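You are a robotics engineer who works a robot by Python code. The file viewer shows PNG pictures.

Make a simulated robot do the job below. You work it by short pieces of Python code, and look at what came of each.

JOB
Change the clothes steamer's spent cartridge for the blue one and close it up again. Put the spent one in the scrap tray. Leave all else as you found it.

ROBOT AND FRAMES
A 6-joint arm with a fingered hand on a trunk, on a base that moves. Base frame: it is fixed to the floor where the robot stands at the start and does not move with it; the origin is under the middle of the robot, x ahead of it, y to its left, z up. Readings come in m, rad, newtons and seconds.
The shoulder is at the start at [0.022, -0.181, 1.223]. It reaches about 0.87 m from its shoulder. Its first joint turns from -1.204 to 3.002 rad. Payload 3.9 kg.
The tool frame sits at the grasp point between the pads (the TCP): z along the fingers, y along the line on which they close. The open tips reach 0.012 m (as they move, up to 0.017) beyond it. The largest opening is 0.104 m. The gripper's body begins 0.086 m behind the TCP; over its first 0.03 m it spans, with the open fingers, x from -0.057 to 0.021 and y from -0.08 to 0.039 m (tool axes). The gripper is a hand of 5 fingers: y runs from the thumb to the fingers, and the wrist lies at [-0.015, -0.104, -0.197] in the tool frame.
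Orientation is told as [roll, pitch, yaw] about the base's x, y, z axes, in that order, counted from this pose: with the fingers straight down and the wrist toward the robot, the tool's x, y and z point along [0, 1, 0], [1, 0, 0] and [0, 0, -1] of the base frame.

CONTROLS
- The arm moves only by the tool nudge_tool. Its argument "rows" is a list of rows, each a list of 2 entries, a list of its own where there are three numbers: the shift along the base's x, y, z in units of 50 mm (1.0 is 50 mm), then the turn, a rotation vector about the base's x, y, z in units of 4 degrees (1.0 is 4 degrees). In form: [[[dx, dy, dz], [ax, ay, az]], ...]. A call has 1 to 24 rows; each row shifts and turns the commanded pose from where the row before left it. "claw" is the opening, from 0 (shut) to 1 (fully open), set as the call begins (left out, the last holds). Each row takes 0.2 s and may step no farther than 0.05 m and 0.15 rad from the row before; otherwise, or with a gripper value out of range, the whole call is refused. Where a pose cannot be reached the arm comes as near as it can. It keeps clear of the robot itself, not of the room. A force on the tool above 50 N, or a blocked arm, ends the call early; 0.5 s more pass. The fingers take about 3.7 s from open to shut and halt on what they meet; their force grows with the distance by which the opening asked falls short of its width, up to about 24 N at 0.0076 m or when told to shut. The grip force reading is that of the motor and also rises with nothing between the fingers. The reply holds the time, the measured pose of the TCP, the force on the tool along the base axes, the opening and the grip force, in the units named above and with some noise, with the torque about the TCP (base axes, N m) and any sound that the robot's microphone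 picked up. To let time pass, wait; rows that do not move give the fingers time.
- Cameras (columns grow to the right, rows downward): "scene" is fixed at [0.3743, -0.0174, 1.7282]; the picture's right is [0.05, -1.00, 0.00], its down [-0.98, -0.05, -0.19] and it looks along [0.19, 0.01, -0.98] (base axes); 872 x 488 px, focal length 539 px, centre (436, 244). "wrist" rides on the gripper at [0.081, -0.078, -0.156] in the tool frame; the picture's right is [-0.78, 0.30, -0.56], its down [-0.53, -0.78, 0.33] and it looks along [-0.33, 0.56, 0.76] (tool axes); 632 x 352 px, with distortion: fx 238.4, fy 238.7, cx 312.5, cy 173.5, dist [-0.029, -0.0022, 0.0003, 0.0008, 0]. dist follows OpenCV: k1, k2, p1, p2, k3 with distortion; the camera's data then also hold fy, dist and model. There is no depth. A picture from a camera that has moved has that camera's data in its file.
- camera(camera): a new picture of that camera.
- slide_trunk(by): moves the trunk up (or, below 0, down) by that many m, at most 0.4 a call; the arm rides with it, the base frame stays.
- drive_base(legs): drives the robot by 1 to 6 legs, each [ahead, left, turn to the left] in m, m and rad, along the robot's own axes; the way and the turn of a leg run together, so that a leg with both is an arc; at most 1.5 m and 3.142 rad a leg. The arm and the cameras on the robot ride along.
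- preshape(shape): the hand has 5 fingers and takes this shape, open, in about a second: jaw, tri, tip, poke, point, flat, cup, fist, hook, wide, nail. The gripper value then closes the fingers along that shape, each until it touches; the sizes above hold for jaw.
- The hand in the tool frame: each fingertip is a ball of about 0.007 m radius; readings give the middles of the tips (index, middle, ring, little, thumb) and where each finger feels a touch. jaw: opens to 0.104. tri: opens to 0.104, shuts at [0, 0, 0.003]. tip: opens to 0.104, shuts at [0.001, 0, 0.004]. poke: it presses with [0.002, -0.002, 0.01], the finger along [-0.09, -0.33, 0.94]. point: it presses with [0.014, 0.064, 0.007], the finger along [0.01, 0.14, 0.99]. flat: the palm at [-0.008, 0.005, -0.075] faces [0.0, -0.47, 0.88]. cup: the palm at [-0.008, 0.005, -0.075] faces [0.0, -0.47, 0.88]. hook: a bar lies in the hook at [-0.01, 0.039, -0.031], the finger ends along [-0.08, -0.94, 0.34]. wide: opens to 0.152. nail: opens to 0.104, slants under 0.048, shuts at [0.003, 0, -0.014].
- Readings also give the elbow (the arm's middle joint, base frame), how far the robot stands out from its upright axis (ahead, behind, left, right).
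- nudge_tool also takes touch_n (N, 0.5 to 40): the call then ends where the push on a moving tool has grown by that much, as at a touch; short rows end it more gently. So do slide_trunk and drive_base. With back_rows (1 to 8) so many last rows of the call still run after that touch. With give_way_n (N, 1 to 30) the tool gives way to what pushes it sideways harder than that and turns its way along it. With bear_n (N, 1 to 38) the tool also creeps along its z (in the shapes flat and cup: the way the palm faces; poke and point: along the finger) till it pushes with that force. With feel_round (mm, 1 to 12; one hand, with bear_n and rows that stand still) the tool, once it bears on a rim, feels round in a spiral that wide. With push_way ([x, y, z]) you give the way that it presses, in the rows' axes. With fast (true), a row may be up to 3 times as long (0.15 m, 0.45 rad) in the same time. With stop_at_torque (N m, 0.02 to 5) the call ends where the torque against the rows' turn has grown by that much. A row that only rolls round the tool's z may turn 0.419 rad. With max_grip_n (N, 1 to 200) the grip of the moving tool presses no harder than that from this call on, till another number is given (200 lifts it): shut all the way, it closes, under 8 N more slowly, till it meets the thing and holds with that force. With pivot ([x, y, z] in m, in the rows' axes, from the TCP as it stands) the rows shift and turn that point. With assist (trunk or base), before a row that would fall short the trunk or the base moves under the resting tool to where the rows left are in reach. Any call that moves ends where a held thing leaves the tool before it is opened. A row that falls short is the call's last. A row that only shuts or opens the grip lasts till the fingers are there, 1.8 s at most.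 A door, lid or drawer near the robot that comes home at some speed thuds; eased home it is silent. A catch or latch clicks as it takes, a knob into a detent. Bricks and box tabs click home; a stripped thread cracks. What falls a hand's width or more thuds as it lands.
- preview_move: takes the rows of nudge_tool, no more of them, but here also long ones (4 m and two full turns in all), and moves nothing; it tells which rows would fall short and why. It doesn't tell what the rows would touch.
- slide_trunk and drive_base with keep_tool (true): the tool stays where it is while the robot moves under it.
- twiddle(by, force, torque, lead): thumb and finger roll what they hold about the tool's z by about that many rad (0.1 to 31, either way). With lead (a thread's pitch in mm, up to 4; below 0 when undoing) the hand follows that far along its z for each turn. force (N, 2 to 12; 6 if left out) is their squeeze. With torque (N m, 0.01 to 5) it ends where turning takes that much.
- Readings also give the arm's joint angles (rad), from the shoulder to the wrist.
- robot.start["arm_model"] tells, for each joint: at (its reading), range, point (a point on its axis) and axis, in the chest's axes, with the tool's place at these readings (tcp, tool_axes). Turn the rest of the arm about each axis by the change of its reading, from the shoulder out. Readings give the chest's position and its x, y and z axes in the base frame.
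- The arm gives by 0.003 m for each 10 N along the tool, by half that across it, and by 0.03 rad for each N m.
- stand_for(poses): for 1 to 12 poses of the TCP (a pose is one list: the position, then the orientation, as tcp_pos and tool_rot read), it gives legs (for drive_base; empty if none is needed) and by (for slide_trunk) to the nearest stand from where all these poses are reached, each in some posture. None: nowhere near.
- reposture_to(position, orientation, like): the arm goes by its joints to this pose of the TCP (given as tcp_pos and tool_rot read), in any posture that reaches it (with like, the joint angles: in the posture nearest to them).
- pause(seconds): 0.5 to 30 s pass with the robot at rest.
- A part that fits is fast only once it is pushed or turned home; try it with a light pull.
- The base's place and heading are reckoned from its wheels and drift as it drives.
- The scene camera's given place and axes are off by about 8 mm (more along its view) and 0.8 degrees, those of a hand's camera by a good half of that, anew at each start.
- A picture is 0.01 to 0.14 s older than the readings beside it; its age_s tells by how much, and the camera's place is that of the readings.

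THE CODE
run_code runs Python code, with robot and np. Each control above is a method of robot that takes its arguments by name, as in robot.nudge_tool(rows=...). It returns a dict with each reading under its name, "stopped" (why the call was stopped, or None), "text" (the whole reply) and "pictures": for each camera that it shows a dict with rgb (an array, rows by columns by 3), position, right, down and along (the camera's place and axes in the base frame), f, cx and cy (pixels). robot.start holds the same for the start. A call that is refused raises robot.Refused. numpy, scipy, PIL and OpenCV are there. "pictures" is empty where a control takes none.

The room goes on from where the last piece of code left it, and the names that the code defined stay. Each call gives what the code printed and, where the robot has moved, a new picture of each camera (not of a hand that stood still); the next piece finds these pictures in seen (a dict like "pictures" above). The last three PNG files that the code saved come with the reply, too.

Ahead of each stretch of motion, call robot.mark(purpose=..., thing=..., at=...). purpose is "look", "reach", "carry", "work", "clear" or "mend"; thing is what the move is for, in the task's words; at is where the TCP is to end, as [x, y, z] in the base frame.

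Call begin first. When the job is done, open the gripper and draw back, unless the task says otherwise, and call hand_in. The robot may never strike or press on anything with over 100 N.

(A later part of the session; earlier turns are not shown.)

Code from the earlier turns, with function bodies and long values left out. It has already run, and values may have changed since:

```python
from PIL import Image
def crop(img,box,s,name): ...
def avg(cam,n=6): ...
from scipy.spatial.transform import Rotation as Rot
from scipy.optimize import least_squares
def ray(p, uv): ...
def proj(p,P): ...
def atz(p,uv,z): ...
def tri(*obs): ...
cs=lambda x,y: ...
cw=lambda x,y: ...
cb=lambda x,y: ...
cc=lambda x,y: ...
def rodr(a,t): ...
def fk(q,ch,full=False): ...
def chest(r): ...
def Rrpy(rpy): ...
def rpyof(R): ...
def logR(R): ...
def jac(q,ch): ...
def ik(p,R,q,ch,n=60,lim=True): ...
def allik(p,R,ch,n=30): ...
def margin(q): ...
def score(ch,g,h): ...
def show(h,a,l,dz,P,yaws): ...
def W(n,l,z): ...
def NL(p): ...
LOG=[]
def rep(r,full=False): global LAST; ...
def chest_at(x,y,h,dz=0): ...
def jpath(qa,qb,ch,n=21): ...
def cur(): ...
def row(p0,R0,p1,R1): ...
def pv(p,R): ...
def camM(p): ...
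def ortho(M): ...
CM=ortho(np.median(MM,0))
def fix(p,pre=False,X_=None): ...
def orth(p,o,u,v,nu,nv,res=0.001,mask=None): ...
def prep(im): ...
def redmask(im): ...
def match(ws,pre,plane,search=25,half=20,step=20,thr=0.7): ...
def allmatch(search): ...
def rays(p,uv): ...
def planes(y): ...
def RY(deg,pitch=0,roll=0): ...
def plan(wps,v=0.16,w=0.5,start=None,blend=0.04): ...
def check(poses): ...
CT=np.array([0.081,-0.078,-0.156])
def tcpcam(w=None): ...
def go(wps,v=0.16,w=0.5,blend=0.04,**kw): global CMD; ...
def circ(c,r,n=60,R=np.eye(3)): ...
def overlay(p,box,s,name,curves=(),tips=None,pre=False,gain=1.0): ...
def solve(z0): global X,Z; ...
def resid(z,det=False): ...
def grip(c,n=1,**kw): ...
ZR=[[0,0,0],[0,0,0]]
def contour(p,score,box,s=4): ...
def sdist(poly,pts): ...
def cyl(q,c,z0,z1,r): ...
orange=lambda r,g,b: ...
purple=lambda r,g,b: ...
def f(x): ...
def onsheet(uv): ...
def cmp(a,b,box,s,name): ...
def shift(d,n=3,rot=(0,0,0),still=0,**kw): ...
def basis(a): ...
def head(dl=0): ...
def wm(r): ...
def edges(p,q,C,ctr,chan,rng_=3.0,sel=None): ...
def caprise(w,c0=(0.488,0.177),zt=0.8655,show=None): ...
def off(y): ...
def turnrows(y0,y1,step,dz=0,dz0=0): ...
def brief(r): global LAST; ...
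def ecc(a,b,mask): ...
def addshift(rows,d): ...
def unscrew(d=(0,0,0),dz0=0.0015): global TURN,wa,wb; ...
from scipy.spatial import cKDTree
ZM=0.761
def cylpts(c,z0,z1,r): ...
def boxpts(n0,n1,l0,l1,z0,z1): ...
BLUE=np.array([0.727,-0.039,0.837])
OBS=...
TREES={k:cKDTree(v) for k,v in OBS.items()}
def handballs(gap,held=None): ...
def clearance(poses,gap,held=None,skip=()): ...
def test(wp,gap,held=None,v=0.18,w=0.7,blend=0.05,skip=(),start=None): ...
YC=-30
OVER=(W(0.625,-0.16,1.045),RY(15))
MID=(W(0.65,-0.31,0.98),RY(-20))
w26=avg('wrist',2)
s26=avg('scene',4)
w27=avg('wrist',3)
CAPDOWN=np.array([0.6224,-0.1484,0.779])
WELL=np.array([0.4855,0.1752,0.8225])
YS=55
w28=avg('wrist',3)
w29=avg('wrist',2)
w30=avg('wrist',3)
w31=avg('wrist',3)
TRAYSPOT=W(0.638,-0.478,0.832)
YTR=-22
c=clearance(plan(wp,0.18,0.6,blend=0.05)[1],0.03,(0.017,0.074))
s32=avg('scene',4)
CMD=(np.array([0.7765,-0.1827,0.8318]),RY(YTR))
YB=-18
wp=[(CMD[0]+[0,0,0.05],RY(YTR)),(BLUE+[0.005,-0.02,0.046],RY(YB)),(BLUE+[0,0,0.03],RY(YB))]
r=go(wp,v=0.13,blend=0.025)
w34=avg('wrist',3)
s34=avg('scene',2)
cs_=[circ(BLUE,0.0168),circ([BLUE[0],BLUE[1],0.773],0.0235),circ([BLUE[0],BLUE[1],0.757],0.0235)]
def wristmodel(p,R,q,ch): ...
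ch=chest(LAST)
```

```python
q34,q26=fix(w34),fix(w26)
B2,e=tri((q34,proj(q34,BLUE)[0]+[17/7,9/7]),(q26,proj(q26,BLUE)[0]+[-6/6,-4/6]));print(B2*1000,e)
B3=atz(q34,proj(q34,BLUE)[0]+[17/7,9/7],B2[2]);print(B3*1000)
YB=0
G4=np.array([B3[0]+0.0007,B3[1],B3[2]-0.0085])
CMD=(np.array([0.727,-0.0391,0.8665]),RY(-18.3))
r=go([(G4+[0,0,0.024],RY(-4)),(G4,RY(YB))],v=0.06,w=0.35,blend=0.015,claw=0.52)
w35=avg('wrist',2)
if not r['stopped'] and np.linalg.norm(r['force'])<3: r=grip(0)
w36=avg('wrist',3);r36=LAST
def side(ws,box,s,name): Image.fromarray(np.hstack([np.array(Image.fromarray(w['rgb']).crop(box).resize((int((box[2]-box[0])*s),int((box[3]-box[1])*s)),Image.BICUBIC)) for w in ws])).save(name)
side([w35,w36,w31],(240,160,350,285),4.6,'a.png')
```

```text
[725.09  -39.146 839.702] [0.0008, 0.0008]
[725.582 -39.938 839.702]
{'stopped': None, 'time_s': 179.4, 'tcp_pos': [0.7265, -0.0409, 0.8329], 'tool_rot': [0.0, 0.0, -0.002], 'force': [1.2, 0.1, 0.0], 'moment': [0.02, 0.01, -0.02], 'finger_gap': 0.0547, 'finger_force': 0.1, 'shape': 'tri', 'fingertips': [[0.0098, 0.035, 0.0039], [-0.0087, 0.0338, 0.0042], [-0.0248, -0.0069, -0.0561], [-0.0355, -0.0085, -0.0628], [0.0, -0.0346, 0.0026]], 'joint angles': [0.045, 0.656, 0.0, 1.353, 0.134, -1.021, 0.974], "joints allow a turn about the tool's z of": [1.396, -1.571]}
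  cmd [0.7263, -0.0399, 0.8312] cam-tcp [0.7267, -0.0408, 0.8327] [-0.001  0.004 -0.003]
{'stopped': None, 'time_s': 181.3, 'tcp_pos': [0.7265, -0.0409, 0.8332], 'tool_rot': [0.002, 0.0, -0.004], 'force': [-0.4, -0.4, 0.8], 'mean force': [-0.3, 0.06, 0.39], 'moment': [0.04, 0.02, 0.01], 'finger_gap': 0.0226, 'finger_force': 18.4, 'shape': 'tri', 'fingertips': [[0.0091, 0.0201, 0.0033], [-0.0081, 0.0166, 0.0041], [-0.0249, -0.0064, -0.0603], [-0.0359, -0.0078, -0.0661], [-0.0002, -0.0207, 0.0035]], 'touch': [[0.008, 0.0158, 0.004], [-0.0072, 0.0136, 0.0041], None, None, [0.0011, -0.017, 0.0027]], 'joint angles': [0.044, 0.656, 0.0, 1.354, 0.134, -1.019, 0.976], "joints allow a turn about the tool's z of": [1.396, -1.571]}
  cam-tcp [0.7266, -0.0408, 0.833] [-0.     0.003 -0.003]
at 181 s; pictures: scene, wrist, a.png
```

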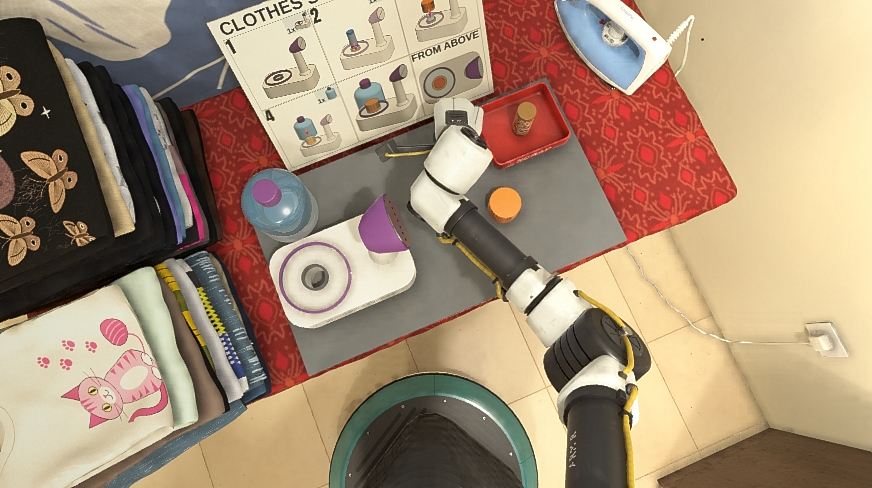

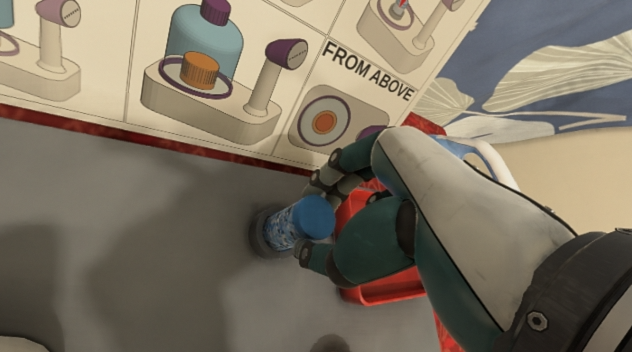

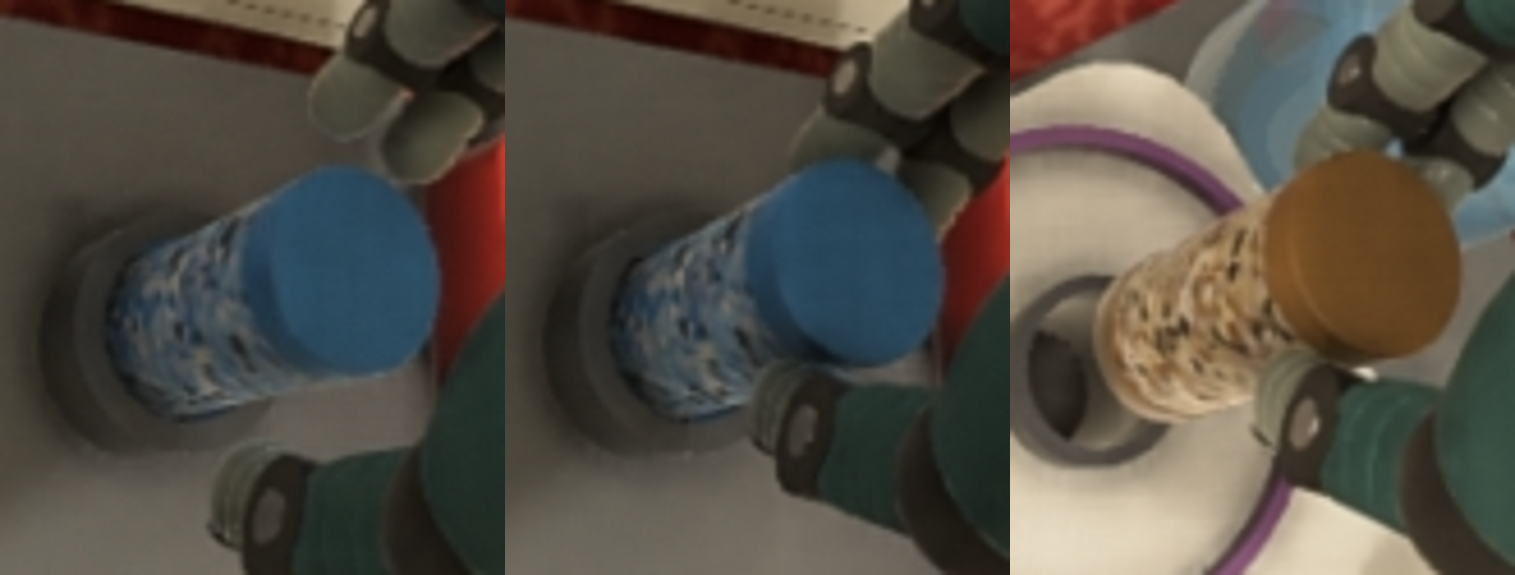

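```python
robot.mark(purpose='carry',thing='blue cartridge, into the steamer well',at=[0.4855,0.1762,0.85])
CMD=(np.array([0.7265,-0.0407,0.8325]),RY(YB))
r=go([(CMD[0]+[0,0,0.04],RY(YB))],v=0.05)
w37=avg('wrist',3)
side([w36,w37,w31],(240,160,350,285),4.6,'a.png')
OBS['blue']=cylpts(BLUE,ZM,0.777,0.025);TREES['blue']=cKDTree(OBS['blue'])
OBS['spent']=cylpts(TRAYSPOT,ZM,0.842,0.018);TREES['spent']=cKDTree(OBS['spent'])
PRE=np.array([0.4858,0.1762,0.925])
wp=[(W(0.655,-0.315,0.99),RY(0)),(W(0.63,-0.15,1.05),RY(20)),(W(0.525,-0.04,1.0),RY(52)),(PRE,RY(YS))]
test(wp,0.03,(0.017,0.077),w=0.6,v=0.16)
```

```text
{'stopped': None, 'time_s': 183.1, 'tcp_pos': [0.7243, -0.0384, 0.8743], 'tool_rot': [0.002, 0.0, -0.004], 'force': [-0.9, 0.4, 0.1], 'moment': [0.02, 0.01, 0.0], 'finger_gap': 0.0212, 'finger_force': 23.7, 'shape': 'tri', 'fingertips': [[0.0091, 0.0201, 0.0033], [-0.0093, 0.0169, 0.0035], [-0.0261, -0.0042, -0.0657], [-0.0373, -0.0043, -0.0697], [-0.001, -0.0199, 0.0023]], 'touch': [[0.008, 0.0165, 0.0043], [-0.007, 0.013, 0.0039], None, None, [-0.0006, -0.0165, 0.0031]], 'joint angles': [0.007, 0.738, 0.0, 1.489, 0.202, -1.122, 1.009], "joints allow a turn about the tool's z of": [1.571, -1.745]}
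  cmd [0.7265, -0.0407, 0.8725] cam-tcp [0.7253, -0.0403, 0.871] [ 0.001  0.001 -0.004]
18 rows, max step 0.032 m 0.110 rad err 0.0000 smin 0.059 margin 0.31 q2min 0.12 {'head': (0.034, 0, 30), 'deck': (0.018, 18, 22), 'tank': (0.07, 17, 22), 'blue': (0.011, 0, 22), 'tray': (0.063, 0, 22), 'sheet': (0.072, 0, 22), 'stacks': (0.101, 18, 5), 'cap': (0.104, 0, 22), 'spent': (0.1, 0, 8)}
every row is in reach
at 183 s; pictures: scene, wrist, a.png
```

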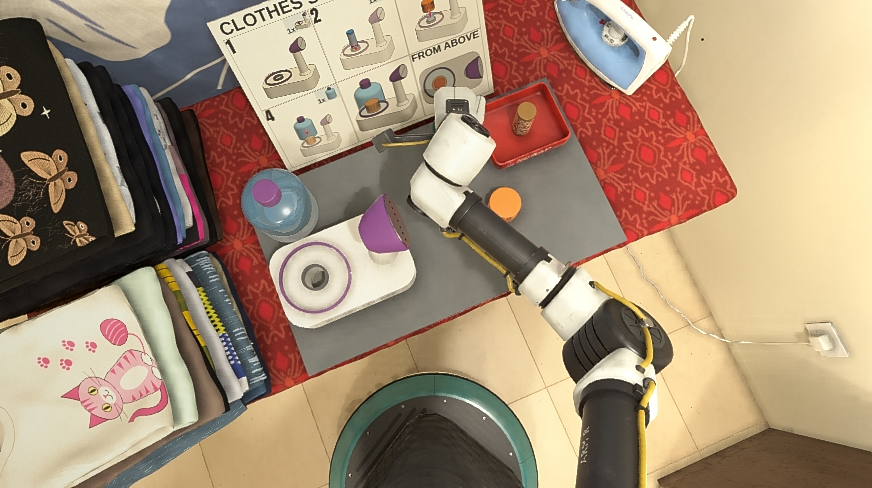

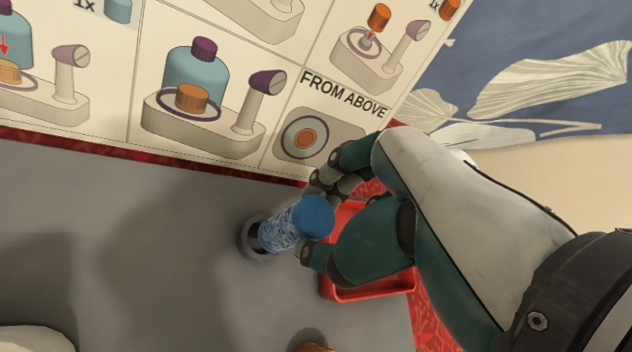

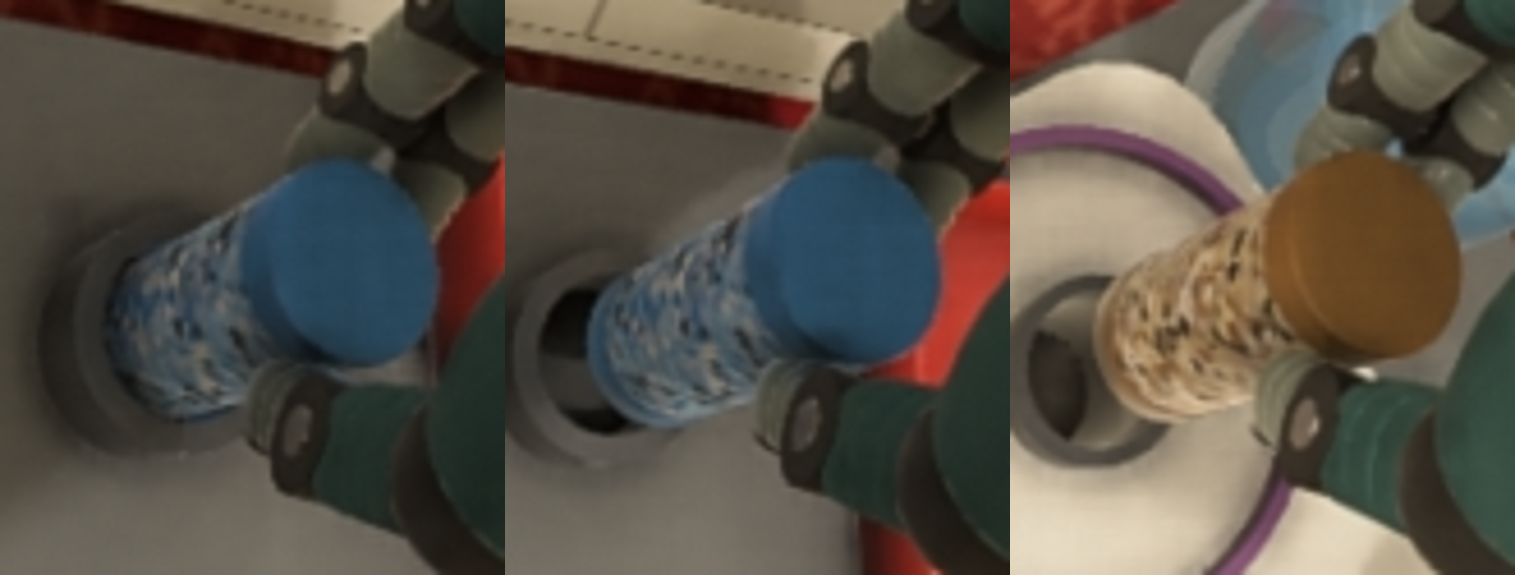

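```python
RI=RY(YS)@Rot.from_rotvec([-0.013,0.010,0]).as_matrix()
PRE=np.array([0.4858,0.176,0.917])
wp=[(W(0.655,-0.315,0.99),RY(0)),(W(0.63,-0.15,1.05),RY(20)),(W(0.525,-0.04,1.0),RY(52)),(PRE,RI)]
r=go(wp,v=0.16,w=0.6,blend=0.05)
w38=avg('wrist',4);r38=LAST;s38=avg('scene',2)
t,R=tcpcam(w38)
overlay(w38,(195,165,345,310),7,'a.png',[circ(WELL+[0,0,0.009],0.022),circ(WELL+[0,0,0.009],0.018),circ(WELL+[0,0,0.008],0.0603)])
crop(w38['rgb'],(235,195,315,275),12,'b.png')
```

```text
{'stopped': None, 'time_s': 187.8, 'tcp_pos': [0.4861, 0.1777, 0.9155], 'tool_rot': [0.014, -0.016, 0.956], 'force': [-0.6, -0.4, -0.6], 'moment': [-0.01, -0.05, -0.02], 'finger_gap': 0.0212, 'finger_force': 24.0, 'shape': 'tri', 'fingertips': [[0.0082, 0.02, 0.0043], [-0.0098, 0.0171, 0.0037], [-0.0261, -0.0042, -0.0657], [-0.0373, -0.0043, -0.0697], [-0.001, -0.0199, 0.0023]], 'touch': [[0.0072, 0.0161, 0.0041], [-0.0071, 0.0137, 0.004], None, None, [0.0003, -0.0152, 0.0034]], 'joint angles': [0.037, 0.112, 0.0, 2.028, 0.124, -1.396, 0.023], "joints allow a turn about the tool's z of": [0.349, -1.745]}
  cmd [0.4858, 0.176, 0.917] cam-tcp [0.4854, 0.1787, 0.9158] [ 0.013 -0.015  0.956]
at 188 s; pictures: scene, wrist, a.png, b.png
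```

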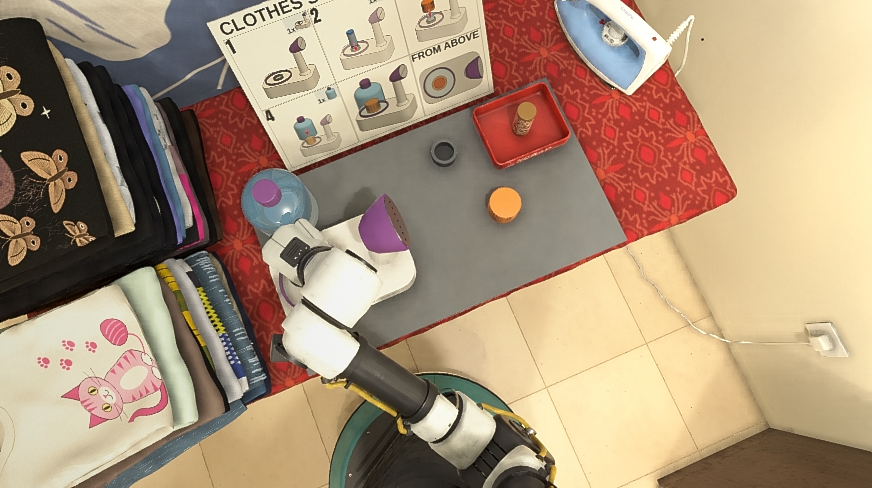

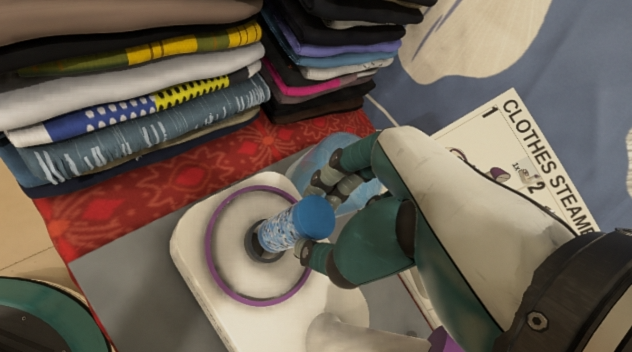

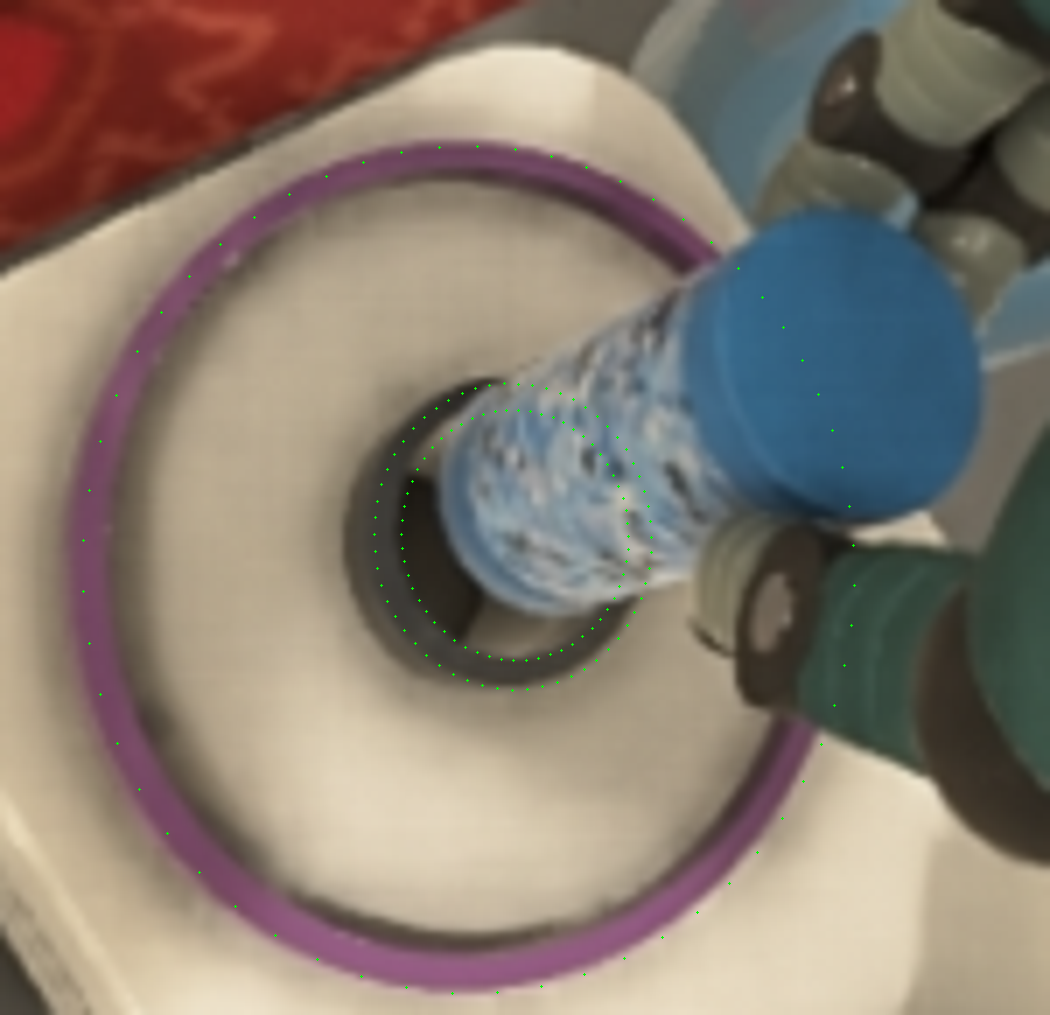

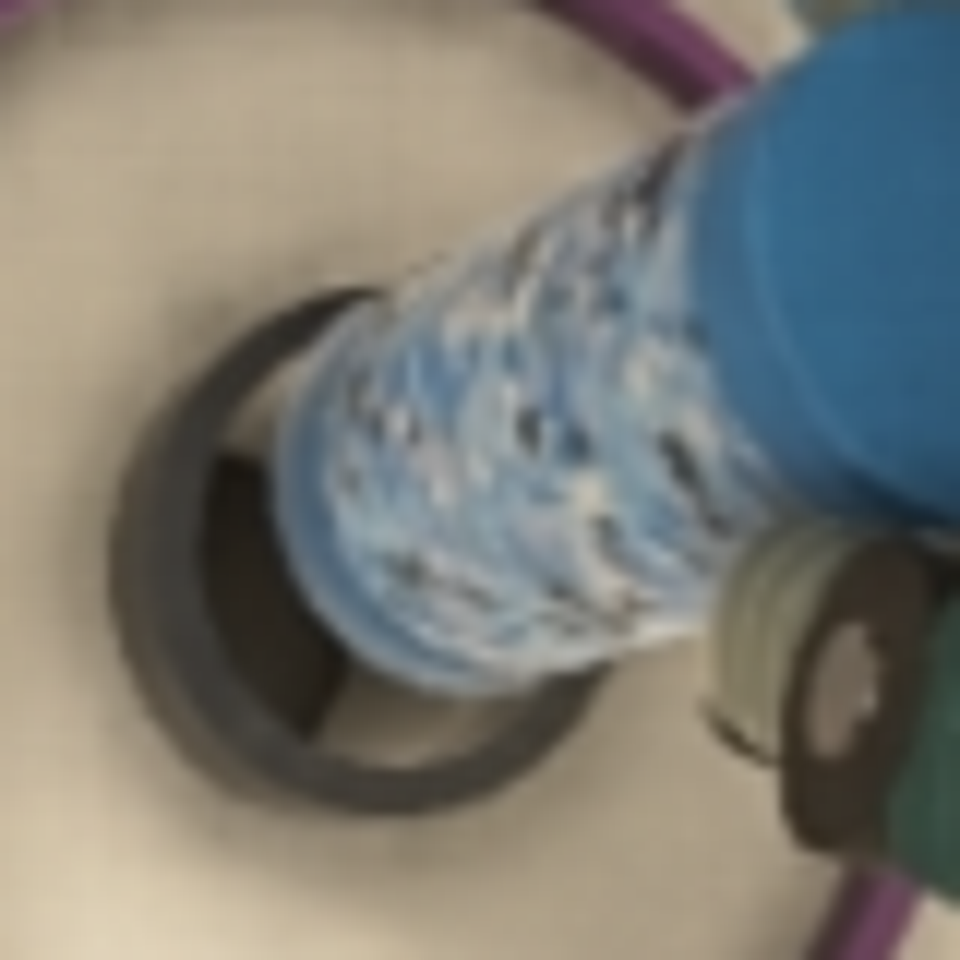

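```python
def fitc(q,pts,z,r=None,c0=(0.485,0.176)):
    if r is None:
        so=least_squares(lambda x:sdist(proj(q,circ([x[0],x[1],z],x[2],120)),pts),[*c0,0.018],x_scale=0.001)
    else: so=least_squares(lambda x:sdist(proj(q,circ([x[0],x[1],z],r,120)),pts),list(c0),x_scale=0.001)
    return (so.x*1000).round(1),np.abs(so.fun).mean().round(2)
def ringfit(w,c0=(0.485,0.176),sel=lambda u,m:u[0]<288):
    q=fix(w);L=np.log(w['rgb'].astype(float)+8);pc=(L[...,0]+L[...,2])/2-L[...,1];x=np.array([*c0,0.8305])
    for rg in(5,2.5,2):
        e1=edges(w,q,circ(x,0.0603,200),x,pc,rg,sel)
        x=least_squares(lambda x:sdist(cyl(q,x,x[2]-0.008,x[2],0.0603),e1),x,loss='soft_l1',f_scale=0.3,x_scale=0.001).x
    return x
q38=fix(w38)
bore=np.array([(200,560),(212,460),(250,390),(295,348),(215,640),(255,705),(310,750),(390,772),(470,760),(520,725),(555,680)])/12+[235,195]
bot=np.array([(272,480),(280,420),(300,370),(280,550),(310,615),(360,665),(420,690),(480,695)])/12+[235,195]
rf=ringfit(w38);print('ring',rf*1000,'w31',ringfit(w31)*1000,'w30',ringfit(w30)*1000,'w28',ringfit(w28)*1000)
print('bore',fitc(q38,bore,rf[2]+0.001))
for z in(0.838,0.841,0.844):print('bottom',z,fitc(q38,bot,z,0.0165),fitc(q38,bot,z))
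top=np.array([(845,211),(900,226),(950,275),(982,370),(970,450),(930,500),(790,222)])/7+[195,165]
for z in(0.918,0.921,0.924):print('top',z,fitc(q38,top,z,0.0168),fitc(q38,top,z))
sb=np.array([(293,465),(300,425),(297,500),(315,530),(345,552),(380,558)])/5+[200,140]
for z in(0.859,0.862,0.865):print('spent bottom',z,fitc(fix(w31),sb,z,0.0165))
```

```text
ring [485.83  175.969 829.905] w31 [485.228 174.19  829.496] w30 [486.067 175.19  832.693] w28 [486.167 175.408 831.921]
bore (array([485.5, 176.1,  18.8]), np.float64(0.22))
bottom 0.838 (array([487.5, 179. ]), np.float64(0.17)) (array([488.4, 179.3,  17.2]), np.float64(0.09))
bottom 0.841 (array([486.3, 178.8]), np.float64(0.13)) (array([486.9, 179. ,  17. ]), np.float64(0.09))
bottom 0.844 (array([485.2, 178.7]), np.float64(0.1)) (array([485.5, 178.8,  16.8]), np.float64(0.09))
top 0.918 (array([490., 181.]), np.float64(0.19)) (array([489.8, 180.9,  16.9]), np.float64(0.18))
top 0.921 (array([487.3, 180.4]), np.float64(0.24)) (array([487.6, 180.5,  16.6]), np.float64(0.18))
top 0.924 (array([484.6, 179.9]), np.float64(0.43)) (array([485.3, 180.1,  16.2]), np.float64(0.18))
spent bottom 0.859 (array([488.5, 175.6]), np.float64(0.31))
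spent bottom 0.862 (array([487.2, 175.5]), np.float64(0.27))
spent bottom 0.865 (array([486. , 175.4]), np.float64(0.22))
at 188 s; pictures: none, as the robot has not moved
```

```python
r=shift([-0.0008,-0.0036,-0.003],2,rot=(0.7,0,0))
w39=avg('wrist',3);rf=ringfit(w39);print(rf*1000,fitc(fix(w39),bot,tcpcam(w39)[0][2]-0.0745,0.0165))
r=shift([0,0,-0.072],16,touch_n=4)
w40=avg('wrist',3);r40=LAST
side([w39,w40,w30],(240,160,350,285),4.6,'a.png');print(ringfit(w40)*1000)
```

```text
{'stopped': None, 'time_s': 188.7, 'tcp_pos': [0.4847, 0.1738, 0.9122], 'tool_rot': [0.019, -0.022, 0.956], 'force': [-0.1, 0.0, -0.8], 'moment': [0.03, -0.01, 0.0], 'finger_gap': 0.0212, 'finger_force': 24.4, 'shape': 'tri', 'fingertips': [[0.0082, 0.02, 0.0043], [-0.0098, 0.0171, 0.0037], [-0.0261, -0.0042, -0.0657], [-0.0373, -0.0043, -0.0697], [-0.001, -0.0199, 0.0023]], 'touch': [[0.0067, 0.0159, 0.0043], [-0.0072, 0.0129, 0.0035], None, None, [0.0, -0.0162, 0.0028]], 'joint angles': [0.014, 0.126, 0.0, 2.035, 0.138, -1.374, 0.031], "joints allow a turn about the tool's z of": [0.175, -1.745]}
  cam-tcp [0.4855, 0.1736, 0.9124] [ 0.018 -0.022  0.958]
[487.015 174.944 830.695] (array([486.2, 174.4]), np.float64(0.12))
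{'stopped': "stopped in row 16: the force on the tool changed by as much as was asked; the commanded pose now lies on the row's line, as far along as the tool got", 'time_s': 192.4, 'tcp_pos': [0.484, 0.1719, 0.8511], 'tool_rot': [0.017, -0.022, 0.956], 'force': [0.4, 0.1, 0.0], 'moment': [0.04, 0.0, 0.03], 'finger_gap': 0.0213, 'finger_force': 23.7, 'shape': 'tri', 'fingertips': [[0.0082, 0.02, 0.0043], [-0.0097, 0.0171, 0.0032], [-0.0261, -0.0042, -0.0657], [-0.0373, -0.0043, -0.0697], [-0.001, -0.0199, 0.0023]], 'touch': [[0.0071, 0.016, 0.0041], [-0.0073, 0.0134, 0.0043], None, None, [0.0, -0.016, 0.0031]], 'joint angles': [-0.033, 0.106, 0.0, 1.878, 0.127, -1.173, 0.002], "joints allow a turn about the tool's z of": [0.175, -1.92], 'stopped in row 16': "the force on the tool changed by as much as was asked; the commanded pose now lies on the row's line, as far along as the tool got"}
  cam-tcp [0.4854, 0.1735, 0.8504] [ 0.018 -0.023  0.956]
[486.982 176.199 831.871]
at 192 s; pictures: scene, wrist, a.png
```

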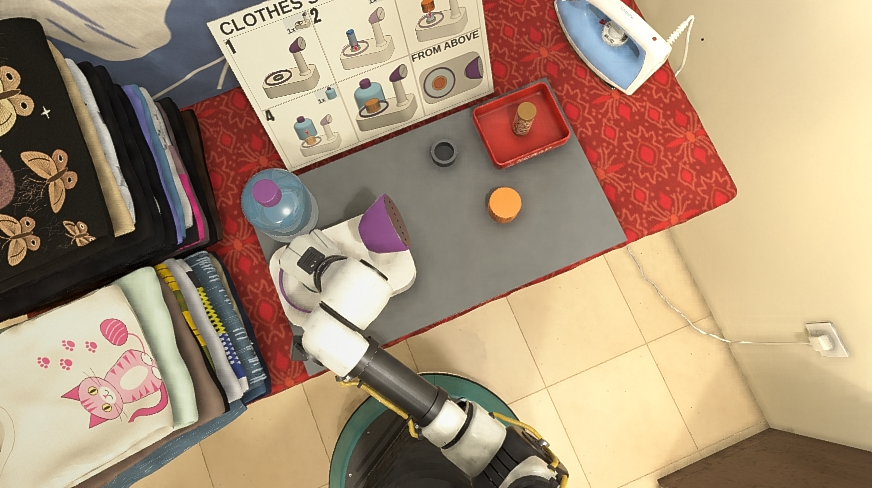

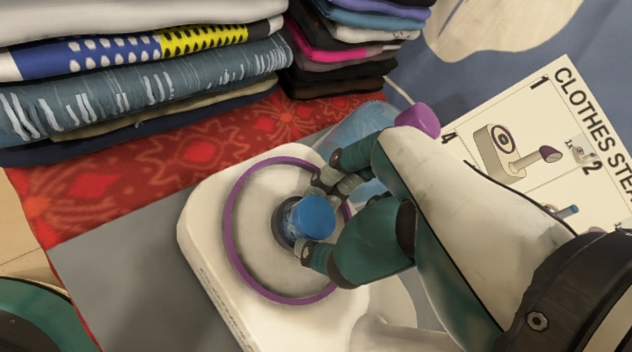

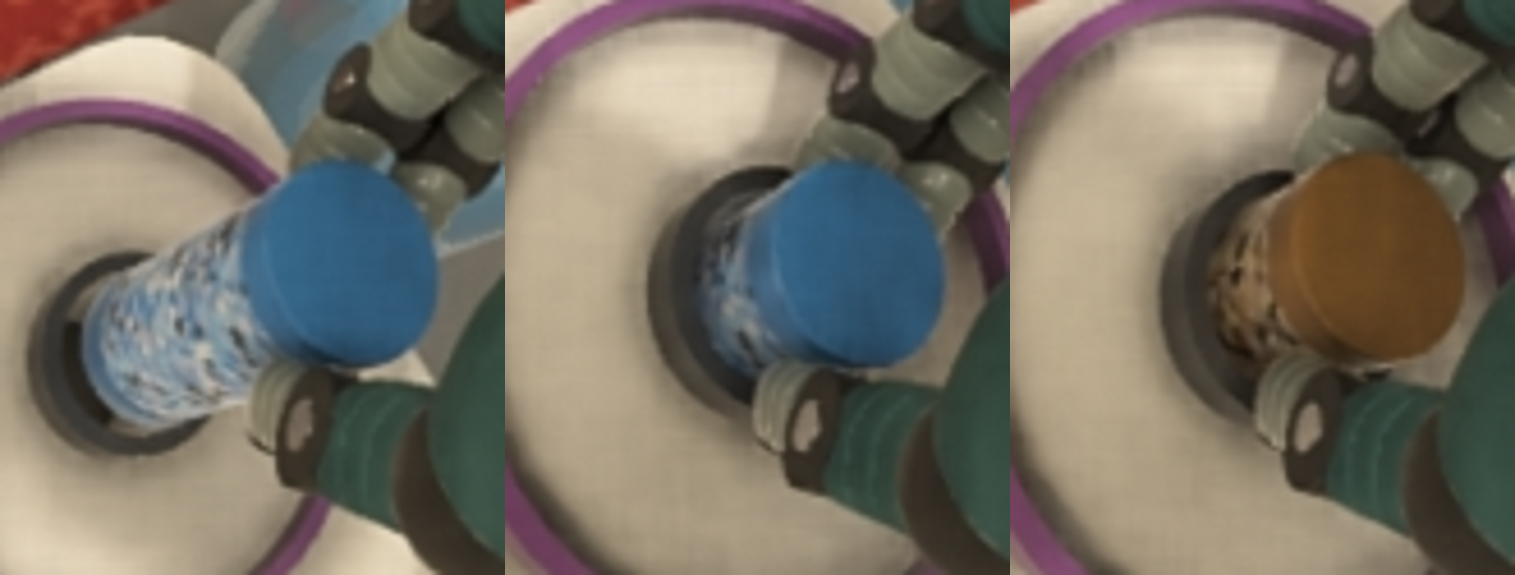

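```python
robot.mark(purpose='work',thing='blue cartridge: press it home',at=[0.485,0.174,0.849])
r=shift([0.0003,0.0008,-0.005],4,still=2)
w41=avg('wrist',3);print(ringfit(w41)*1000)
cmp(w29,w30,(250,170,350,270),7,'a.png');cmp(w40,w41,(250,170,350,270),7,'b.png')
print([ (l['time_s'],k,l[k]) for l in LOG for k in l if 'sound' in k or 'heard' in k])
```

```text
{'stopped': None, 'time_s': 193.7, 'tcp_pos': [0.4847, 0.1744, 0.849], 'tool_rot': [0.02, -0.025, 0.958], 'force': [-0.2, -2.0, 7.6], 'mean force': [-0.19, -1.5, 7.62], 'moment': [-0.05, 0.08, -0.01], 'finger_gap': 0.0219, 'finger_force': 24.3, 'shape': 'tri', 'fingertips': [[0.0082, 0.02, 0.0043], [-0.0097, 0.0171, 0.0032], [-0.0261, -0.0042, -0.0657], [-0.0373, -0.0043, -0.0697], [-0.0003, -0.0202, 0.0028]], 'touch': [[0.0063, 0.0157, 0.0044], [-0.0065, 0.0128, 0.0037], None, None, [0.0001, -0.0152, 0.0039]], 'joint angles': [-0.028, 0.105, 0.0, 1.868, 0.126, -1.164, -0.002], "joints allow a turn about the tool's z of": [0.175, -1.92]}
  cam-tcp [0.4849, 0.1735, 0.8491] [ 0.016 -0.024  0.958]
[486.277 174.857 831.781]
[]
at 194 s; pictures: scene, wrist, a.png, b.png
```

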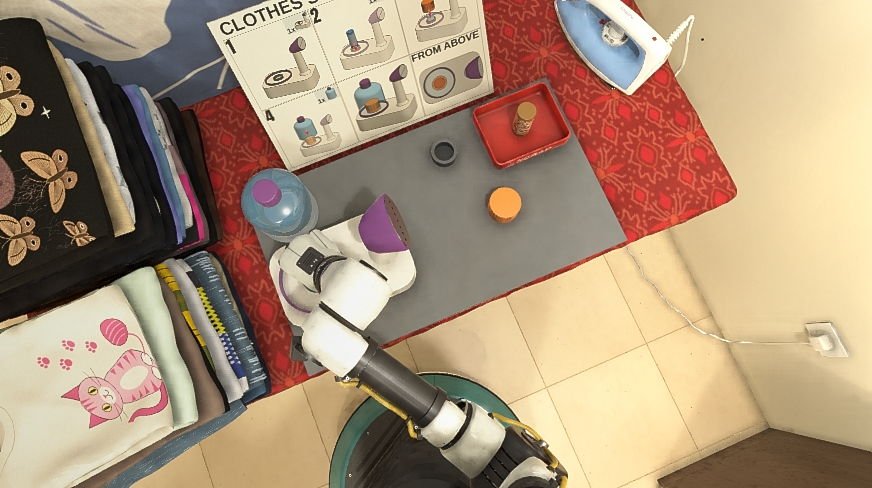

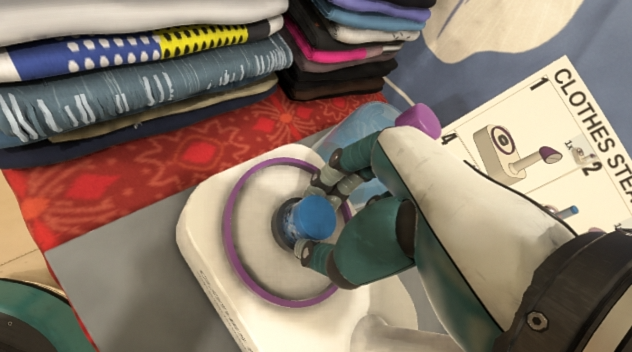

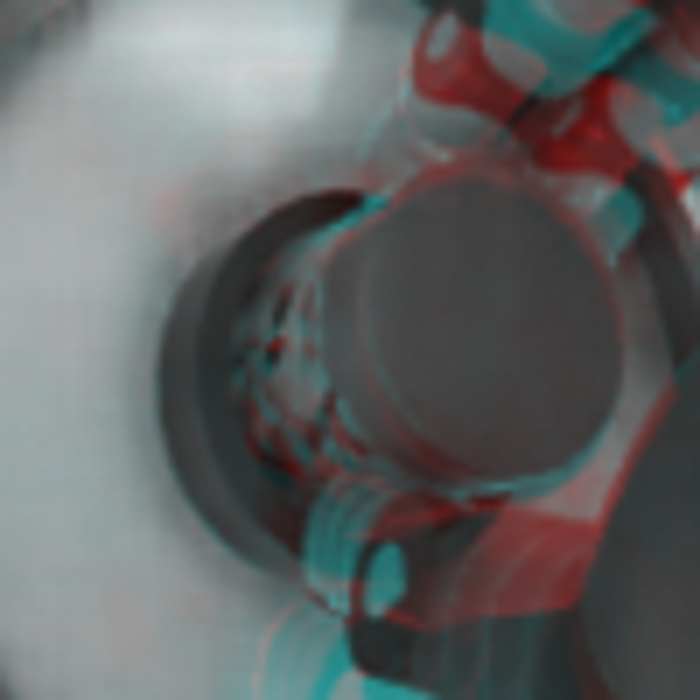

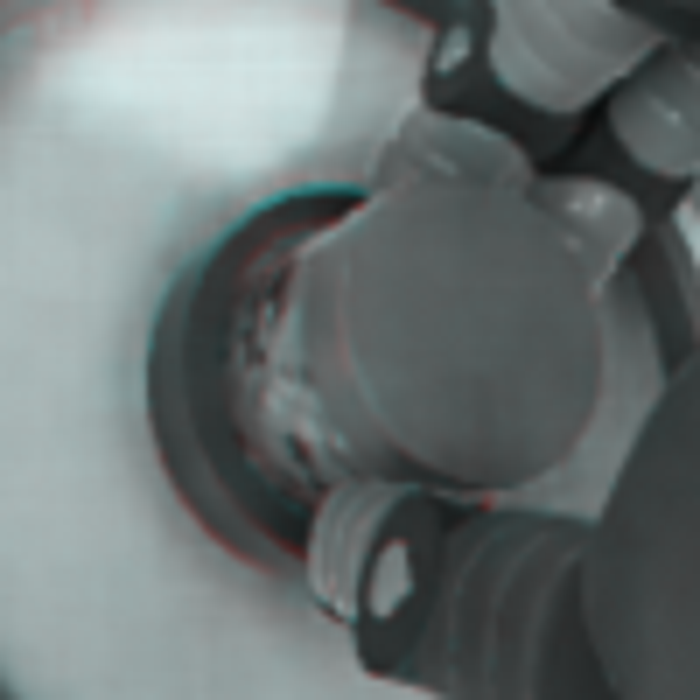

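```python
def clearance(poses,gap,held=None,skip=()):
    B=handballs(gap,held);out={k:(9,0) for k in TREES if k not in skip};q=np.array(LAST['joint angles']);ch=chest(LAST)
    for i,(p,R) in enumerate(poses):
        q,_,_=ik(p,R,q,ch);Wm=np.vstack(wristmodel(p,R,q,ch));_,_,pts,axs=fk(q,ch,True)
        arm=np.array([np.r_[pts[2]+(pts[4]+axs[4]*0.06-pts[2])*t,0.045] for t in np.linspace(0,0.5,4)])
        A=np.vstack([np.c_[p+B[:,:3]@R.T,B[:,3]],arm,np.c_[Wm,np.zeros(len(Wm))]])
        for k in out:
            d=(TREES[k].query(A[:,:3])[0]-A[:,3]);j=d.argmin()
            if d[j]<out[k][0]:out[k]=(round(float(d[j]),3),i,int(j))
    return out
def safe(wp,gap,held=None,v=0.18,w=0.6,blend=0.05,skip=(),lim=0.018,start=None):
    test(wp,gap,held,v,w,blend,skip,start);c=clearance(plan(wp,v,w,blend=blend,start=start)[1],gap,held,skip)
    assert min(x[0] for x in c.values())>lim,c
st=(np.array([0.4848,0.174,0.850]),Rrpy([0.018,-0.023,0.957]))
wp=[(st[0]+[0,0,0.06],RY(YS)),(W(0.535,-0.05,0.985),RY(46)),OVER,(MID[0],RY(-15)),(W(0.545,-0.38,0.875),RY(YC)),(CAPDOWN+[0,0,0.052],RY(YC))]
safe(wp,0.06,None,blend=0.04,lim=0.012,start=st)
robot.mark(purpose='clear',thing='blue cartridge',at=[0.485,0.174,0.91])
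r=brief(robot.nudge_tool(rows=[[[0,0,0.03],[0,0,0]]]*2+[ZR]*3,claw=0.56))
w42=avg('wrist',3);m=tcpcam(w42);print(m[0])
assert r['finger_gap']>0.048
CMD=((m[0]+np.array(r['tcp_pos']))/2,m[1])
robot.mark(purpose='reach',thing='orange cap',at=[float(x) for x in CAPDOWN])
r=go(wp,v=0.18,w=0.6,blend=0.04,claw=0.72)
w43=avg('wrist',3);s43=avg('scene',4)
side([s26,s43],(275,235,355,315),8,'b.png')
q43=fix(w43);cO=contour(w43,orange,(235,175,335,275))
so=least_squares(lambda x:sdist(cyl(q43,x[:2],0.7575,x[2],x[3]),cO),[*CAPDOWN[:2],0.80,0.028],loss='soft_l1',f_scale=0.5,x_scale=0.001);x=so.x;print(x*1000,np.median(np.abs(so.fun)))
overlay(w43,(220,150,360,300),6,'a.png',[circ([x[0],x[1],0.7575],x[3]),circ(x[:3],x[3])])
```

```text
21 rows, max step 0.035 m 0.118 rad err 0.0000 smin 0.058 margin 0.31 q2min 0.12 {'head': (0.016, 0, 394), 'deck': (0.016, 0, 2), 'tank': (0.032, 0, 4), 'blue': (0.114, 19, 0), 'tray': (0.049, 21, 0), 'sheet': (0.144, 14, 0), 'stacks': (0.103, 2, 5), 'cap': (0.02, 21, 2), 'spent': (0.077, 19, 3)}
{'stopped': None, 'time_s': 195.2, 'tcp_pos': [0.4855, 0.1745, 0.8481], 'tool_rot': [0.021, -0.024, 0.957], 'force': [0.2, 0.5, -0.2], 'mean force': [0.11, 0.08, -0.04], 'moment': [0.01, 0.0, 0.0], 'finger_gap': 0.0583, 'finger_force': 0.0}
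[0.486 0.174 0.848]
{'stopped': None, 'time_s': 200.5, 'tcp_pos': [0.62, -0.1477, 0.8321], 'tool_rot': [-0.004, -0.002, -0.514], 'force': [-1.0, -0.4, 0.7], 'moment': [-0.01, -0.01, 0.04], 'finger_gap': 0.074, 'finger_force': 0.1, 'shape': 'tri', 'fingertips': [[0.0074, 0.0433, 0.0041], [-0.0081, 0.0439, 0.004], [-0.0251, -0.0079, -0.0547], [-0.0361, -0.0082, -0.0614], [-0.0003, -0.045, 0.0038]], 'joint angles': [-0.457, 0.826, 0.0, 1.768, 0.093, -1.33, 1.78], "joints allow a turn about the tool's z of": [1.222, -0.873]}
  cmd [0.6224, -0.1484, 0.831] cam-tcp [0.6214, -0.1504, 0.8304] [-0.003 -0.001 -0.515]
[ 624.243 -150.826  796.131   29.712] 0.277605552843859
at 201 s; pictures: scene, wrist, b.png, a.png
```

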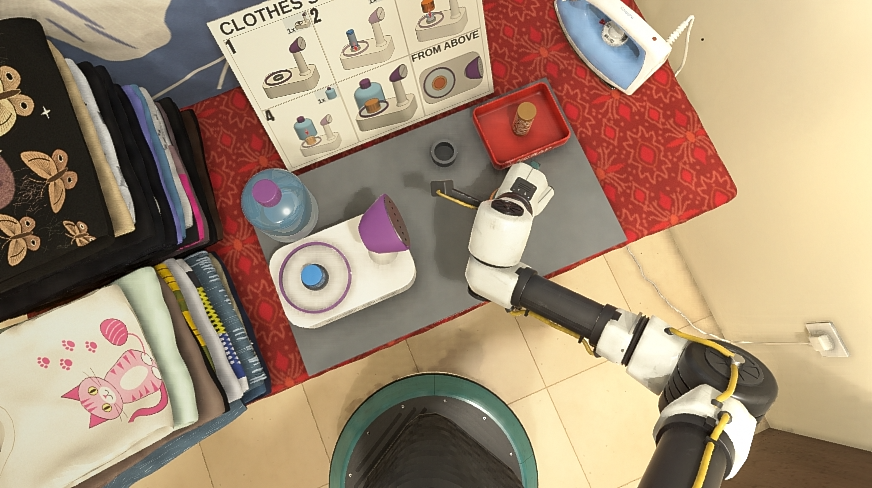

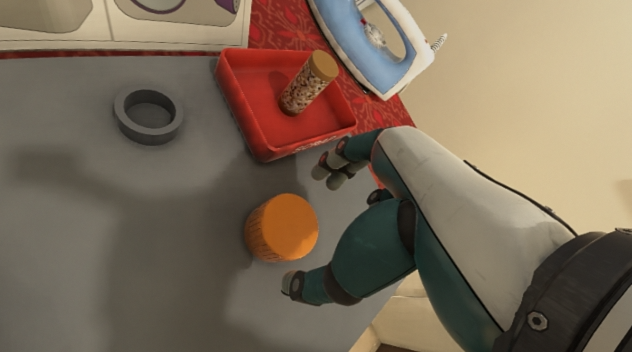

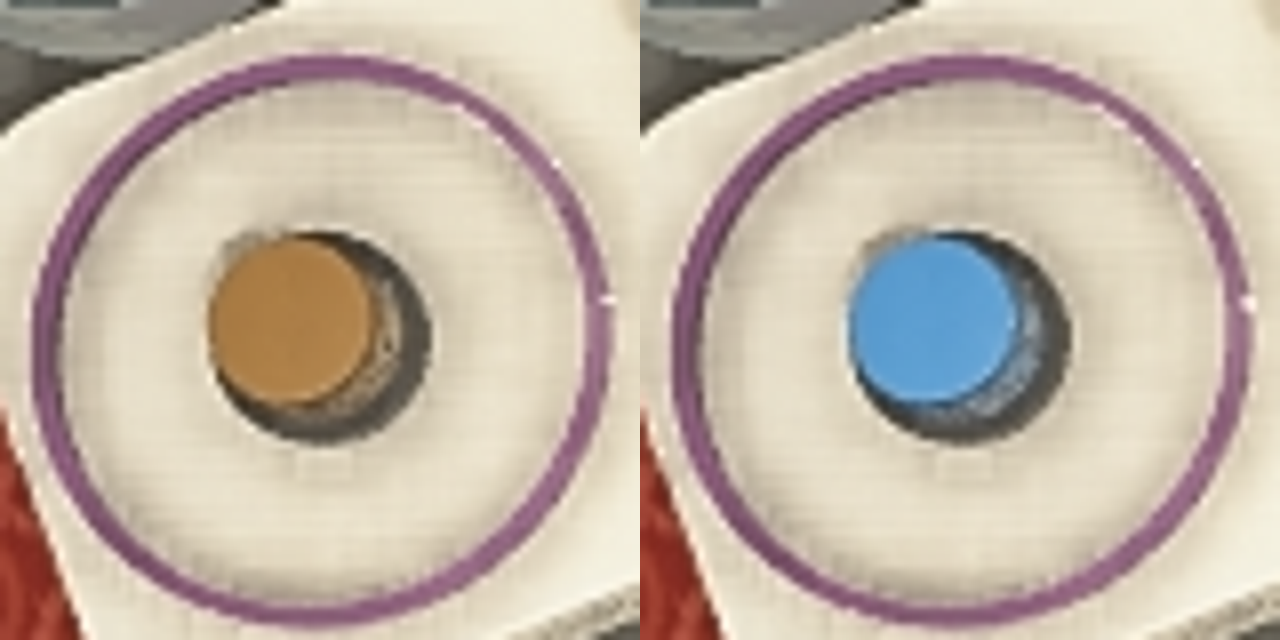

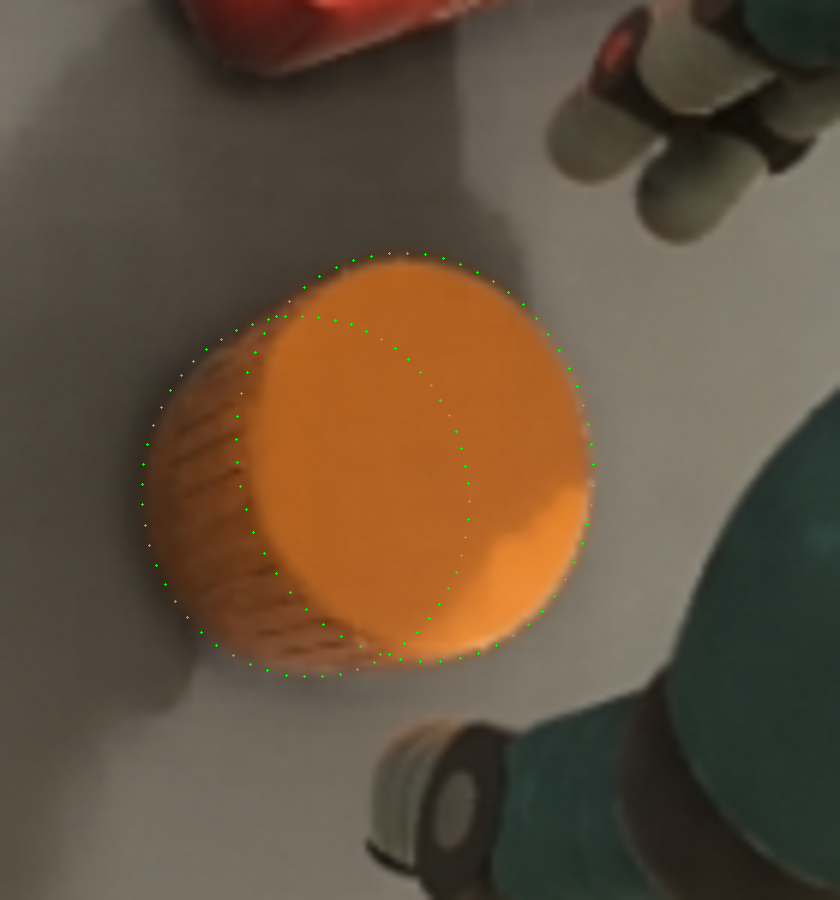

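```python
CMD=(np.array([0.6207,-0.149,0.8312]),Rrpy([-0.0035,-0.0015,-0.5145]))
RC=Rrpy([0.002,-0.001,-0.526]);G5=np.array([0.6226,-0.1487,0.779])
r=go([(G5+[0,0,0.03],RC),(G5,RC)],v=0.08,claw=0.7)
w44=avg('wrist',2)
if not r['stopped'] and np.linalg.norm(r['force'])<3: r=grip(0)
w45=avg('wrist',3)
cmp(w27,w45,(250,160,370,290),6,'a.png')
CAPPRE=np.array([0.4835,0.1795,0.895])
wp=[(G5+[0,0,0.05],RC),(W(0.55,-0.38,0.875),RY(YC)),(MID[0],RY(-12)),(OVER[0],RY(22)),(W(0.53,-0.05,0.975),RY(85)),(CAPPRE+[0,0,0.012],RY(128))]
test(wp,0.05,(0.029,0.025),w=0.545)
```

```text
{'stopped': None, 'time_s': 202.0, 'tcp_pos': [0.6233, -0.1466, 0.7792], 'tool_rot': [0.002, -0.004, -0.532], 'force': [-0.4, 1.4, 0.2], 'moment': [0.02, 0.0, 0.01], 'finger_gap': 0.0724, 'finger_force': 0.0, 'shape': 'tri', 'fingertips': [[0.0082, 0.0429, 0.0039], [-0.0083, 0.0433, 0.0046], [-0.0251, -0.0079, -0.0547], [-0.0361, -0.0082, -0.0614], [-0.0003, -0.045, 0.0038]], 'joint angles': [-0.333, 0.646, 0.0, 1.555, -0.049, -1.218, 1.693], "joints allow a turn about the tool's z of": [2.094, -1.222]}
  cmd [0.6226, -0.1487, 0.779] cam-tcp [0.6231, -0.1468, 0.7775] [ 0.    -0.003 -0.533]
{'stopped': None, 'time_s': 203.9, 'tcp_pos': [0.6238, -0.1467, 0.7789], 'tool_rot': [0.002, -0.004, -0.532], 'force': [-0.3, 0.3, 0.4], 'mean force': [0.03, -0.08, 0.05], 'moment': [-0.01, 0.03, 0.01], 'finger_gap': 0.0431, 'finger_force': 24.2, 'shape': 'tri', 'fingertips': [[0.0096, 0.0303, 0.0033], [-0.009, 0.0292, 0.0034], [-0.0234, -0.0076, -0.0602], [-0.0364, -0.0079, -0.0661], [-0.0001, -0.0312, 0.0023]], 'touch': [[0.0082, 0.0261, 0.0046], [-0.007, 0.0249, 0.0036], None, None, [0.0009, -0.0265, 0.0032]], 'joint angles': [-0.332, 0.644, 0.0, 1.552, -0.051, -1.216, 1.693], "joints allow a turn about the tool's z of":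 [2.094, -1.222]}
  cam-tcp [0.6238, -0.1469, 0.7773] [ 0.    -0.004 -0.533]
24 rows, max step 0.048 m 0.147 rad err 0.0000 smin 0.058 margin 0.28 q2min 0.38 {'head': (0.031, 15, 2), 'deck': (0.045, 24, 22), 'tank': (0.064, 24, 22), 'blue': (0.094, 3, 22), 'tray': (0.034, 0, 3), 'sheet': (0.148, 6, 0), 'stacks': (0.083, 24, 6), 'cap': (-0.019, 1, 18), 'spent': (0.08, 3, 3)}
every row is in reach
at 204 s; pictures: scene, wrist, a.png
```

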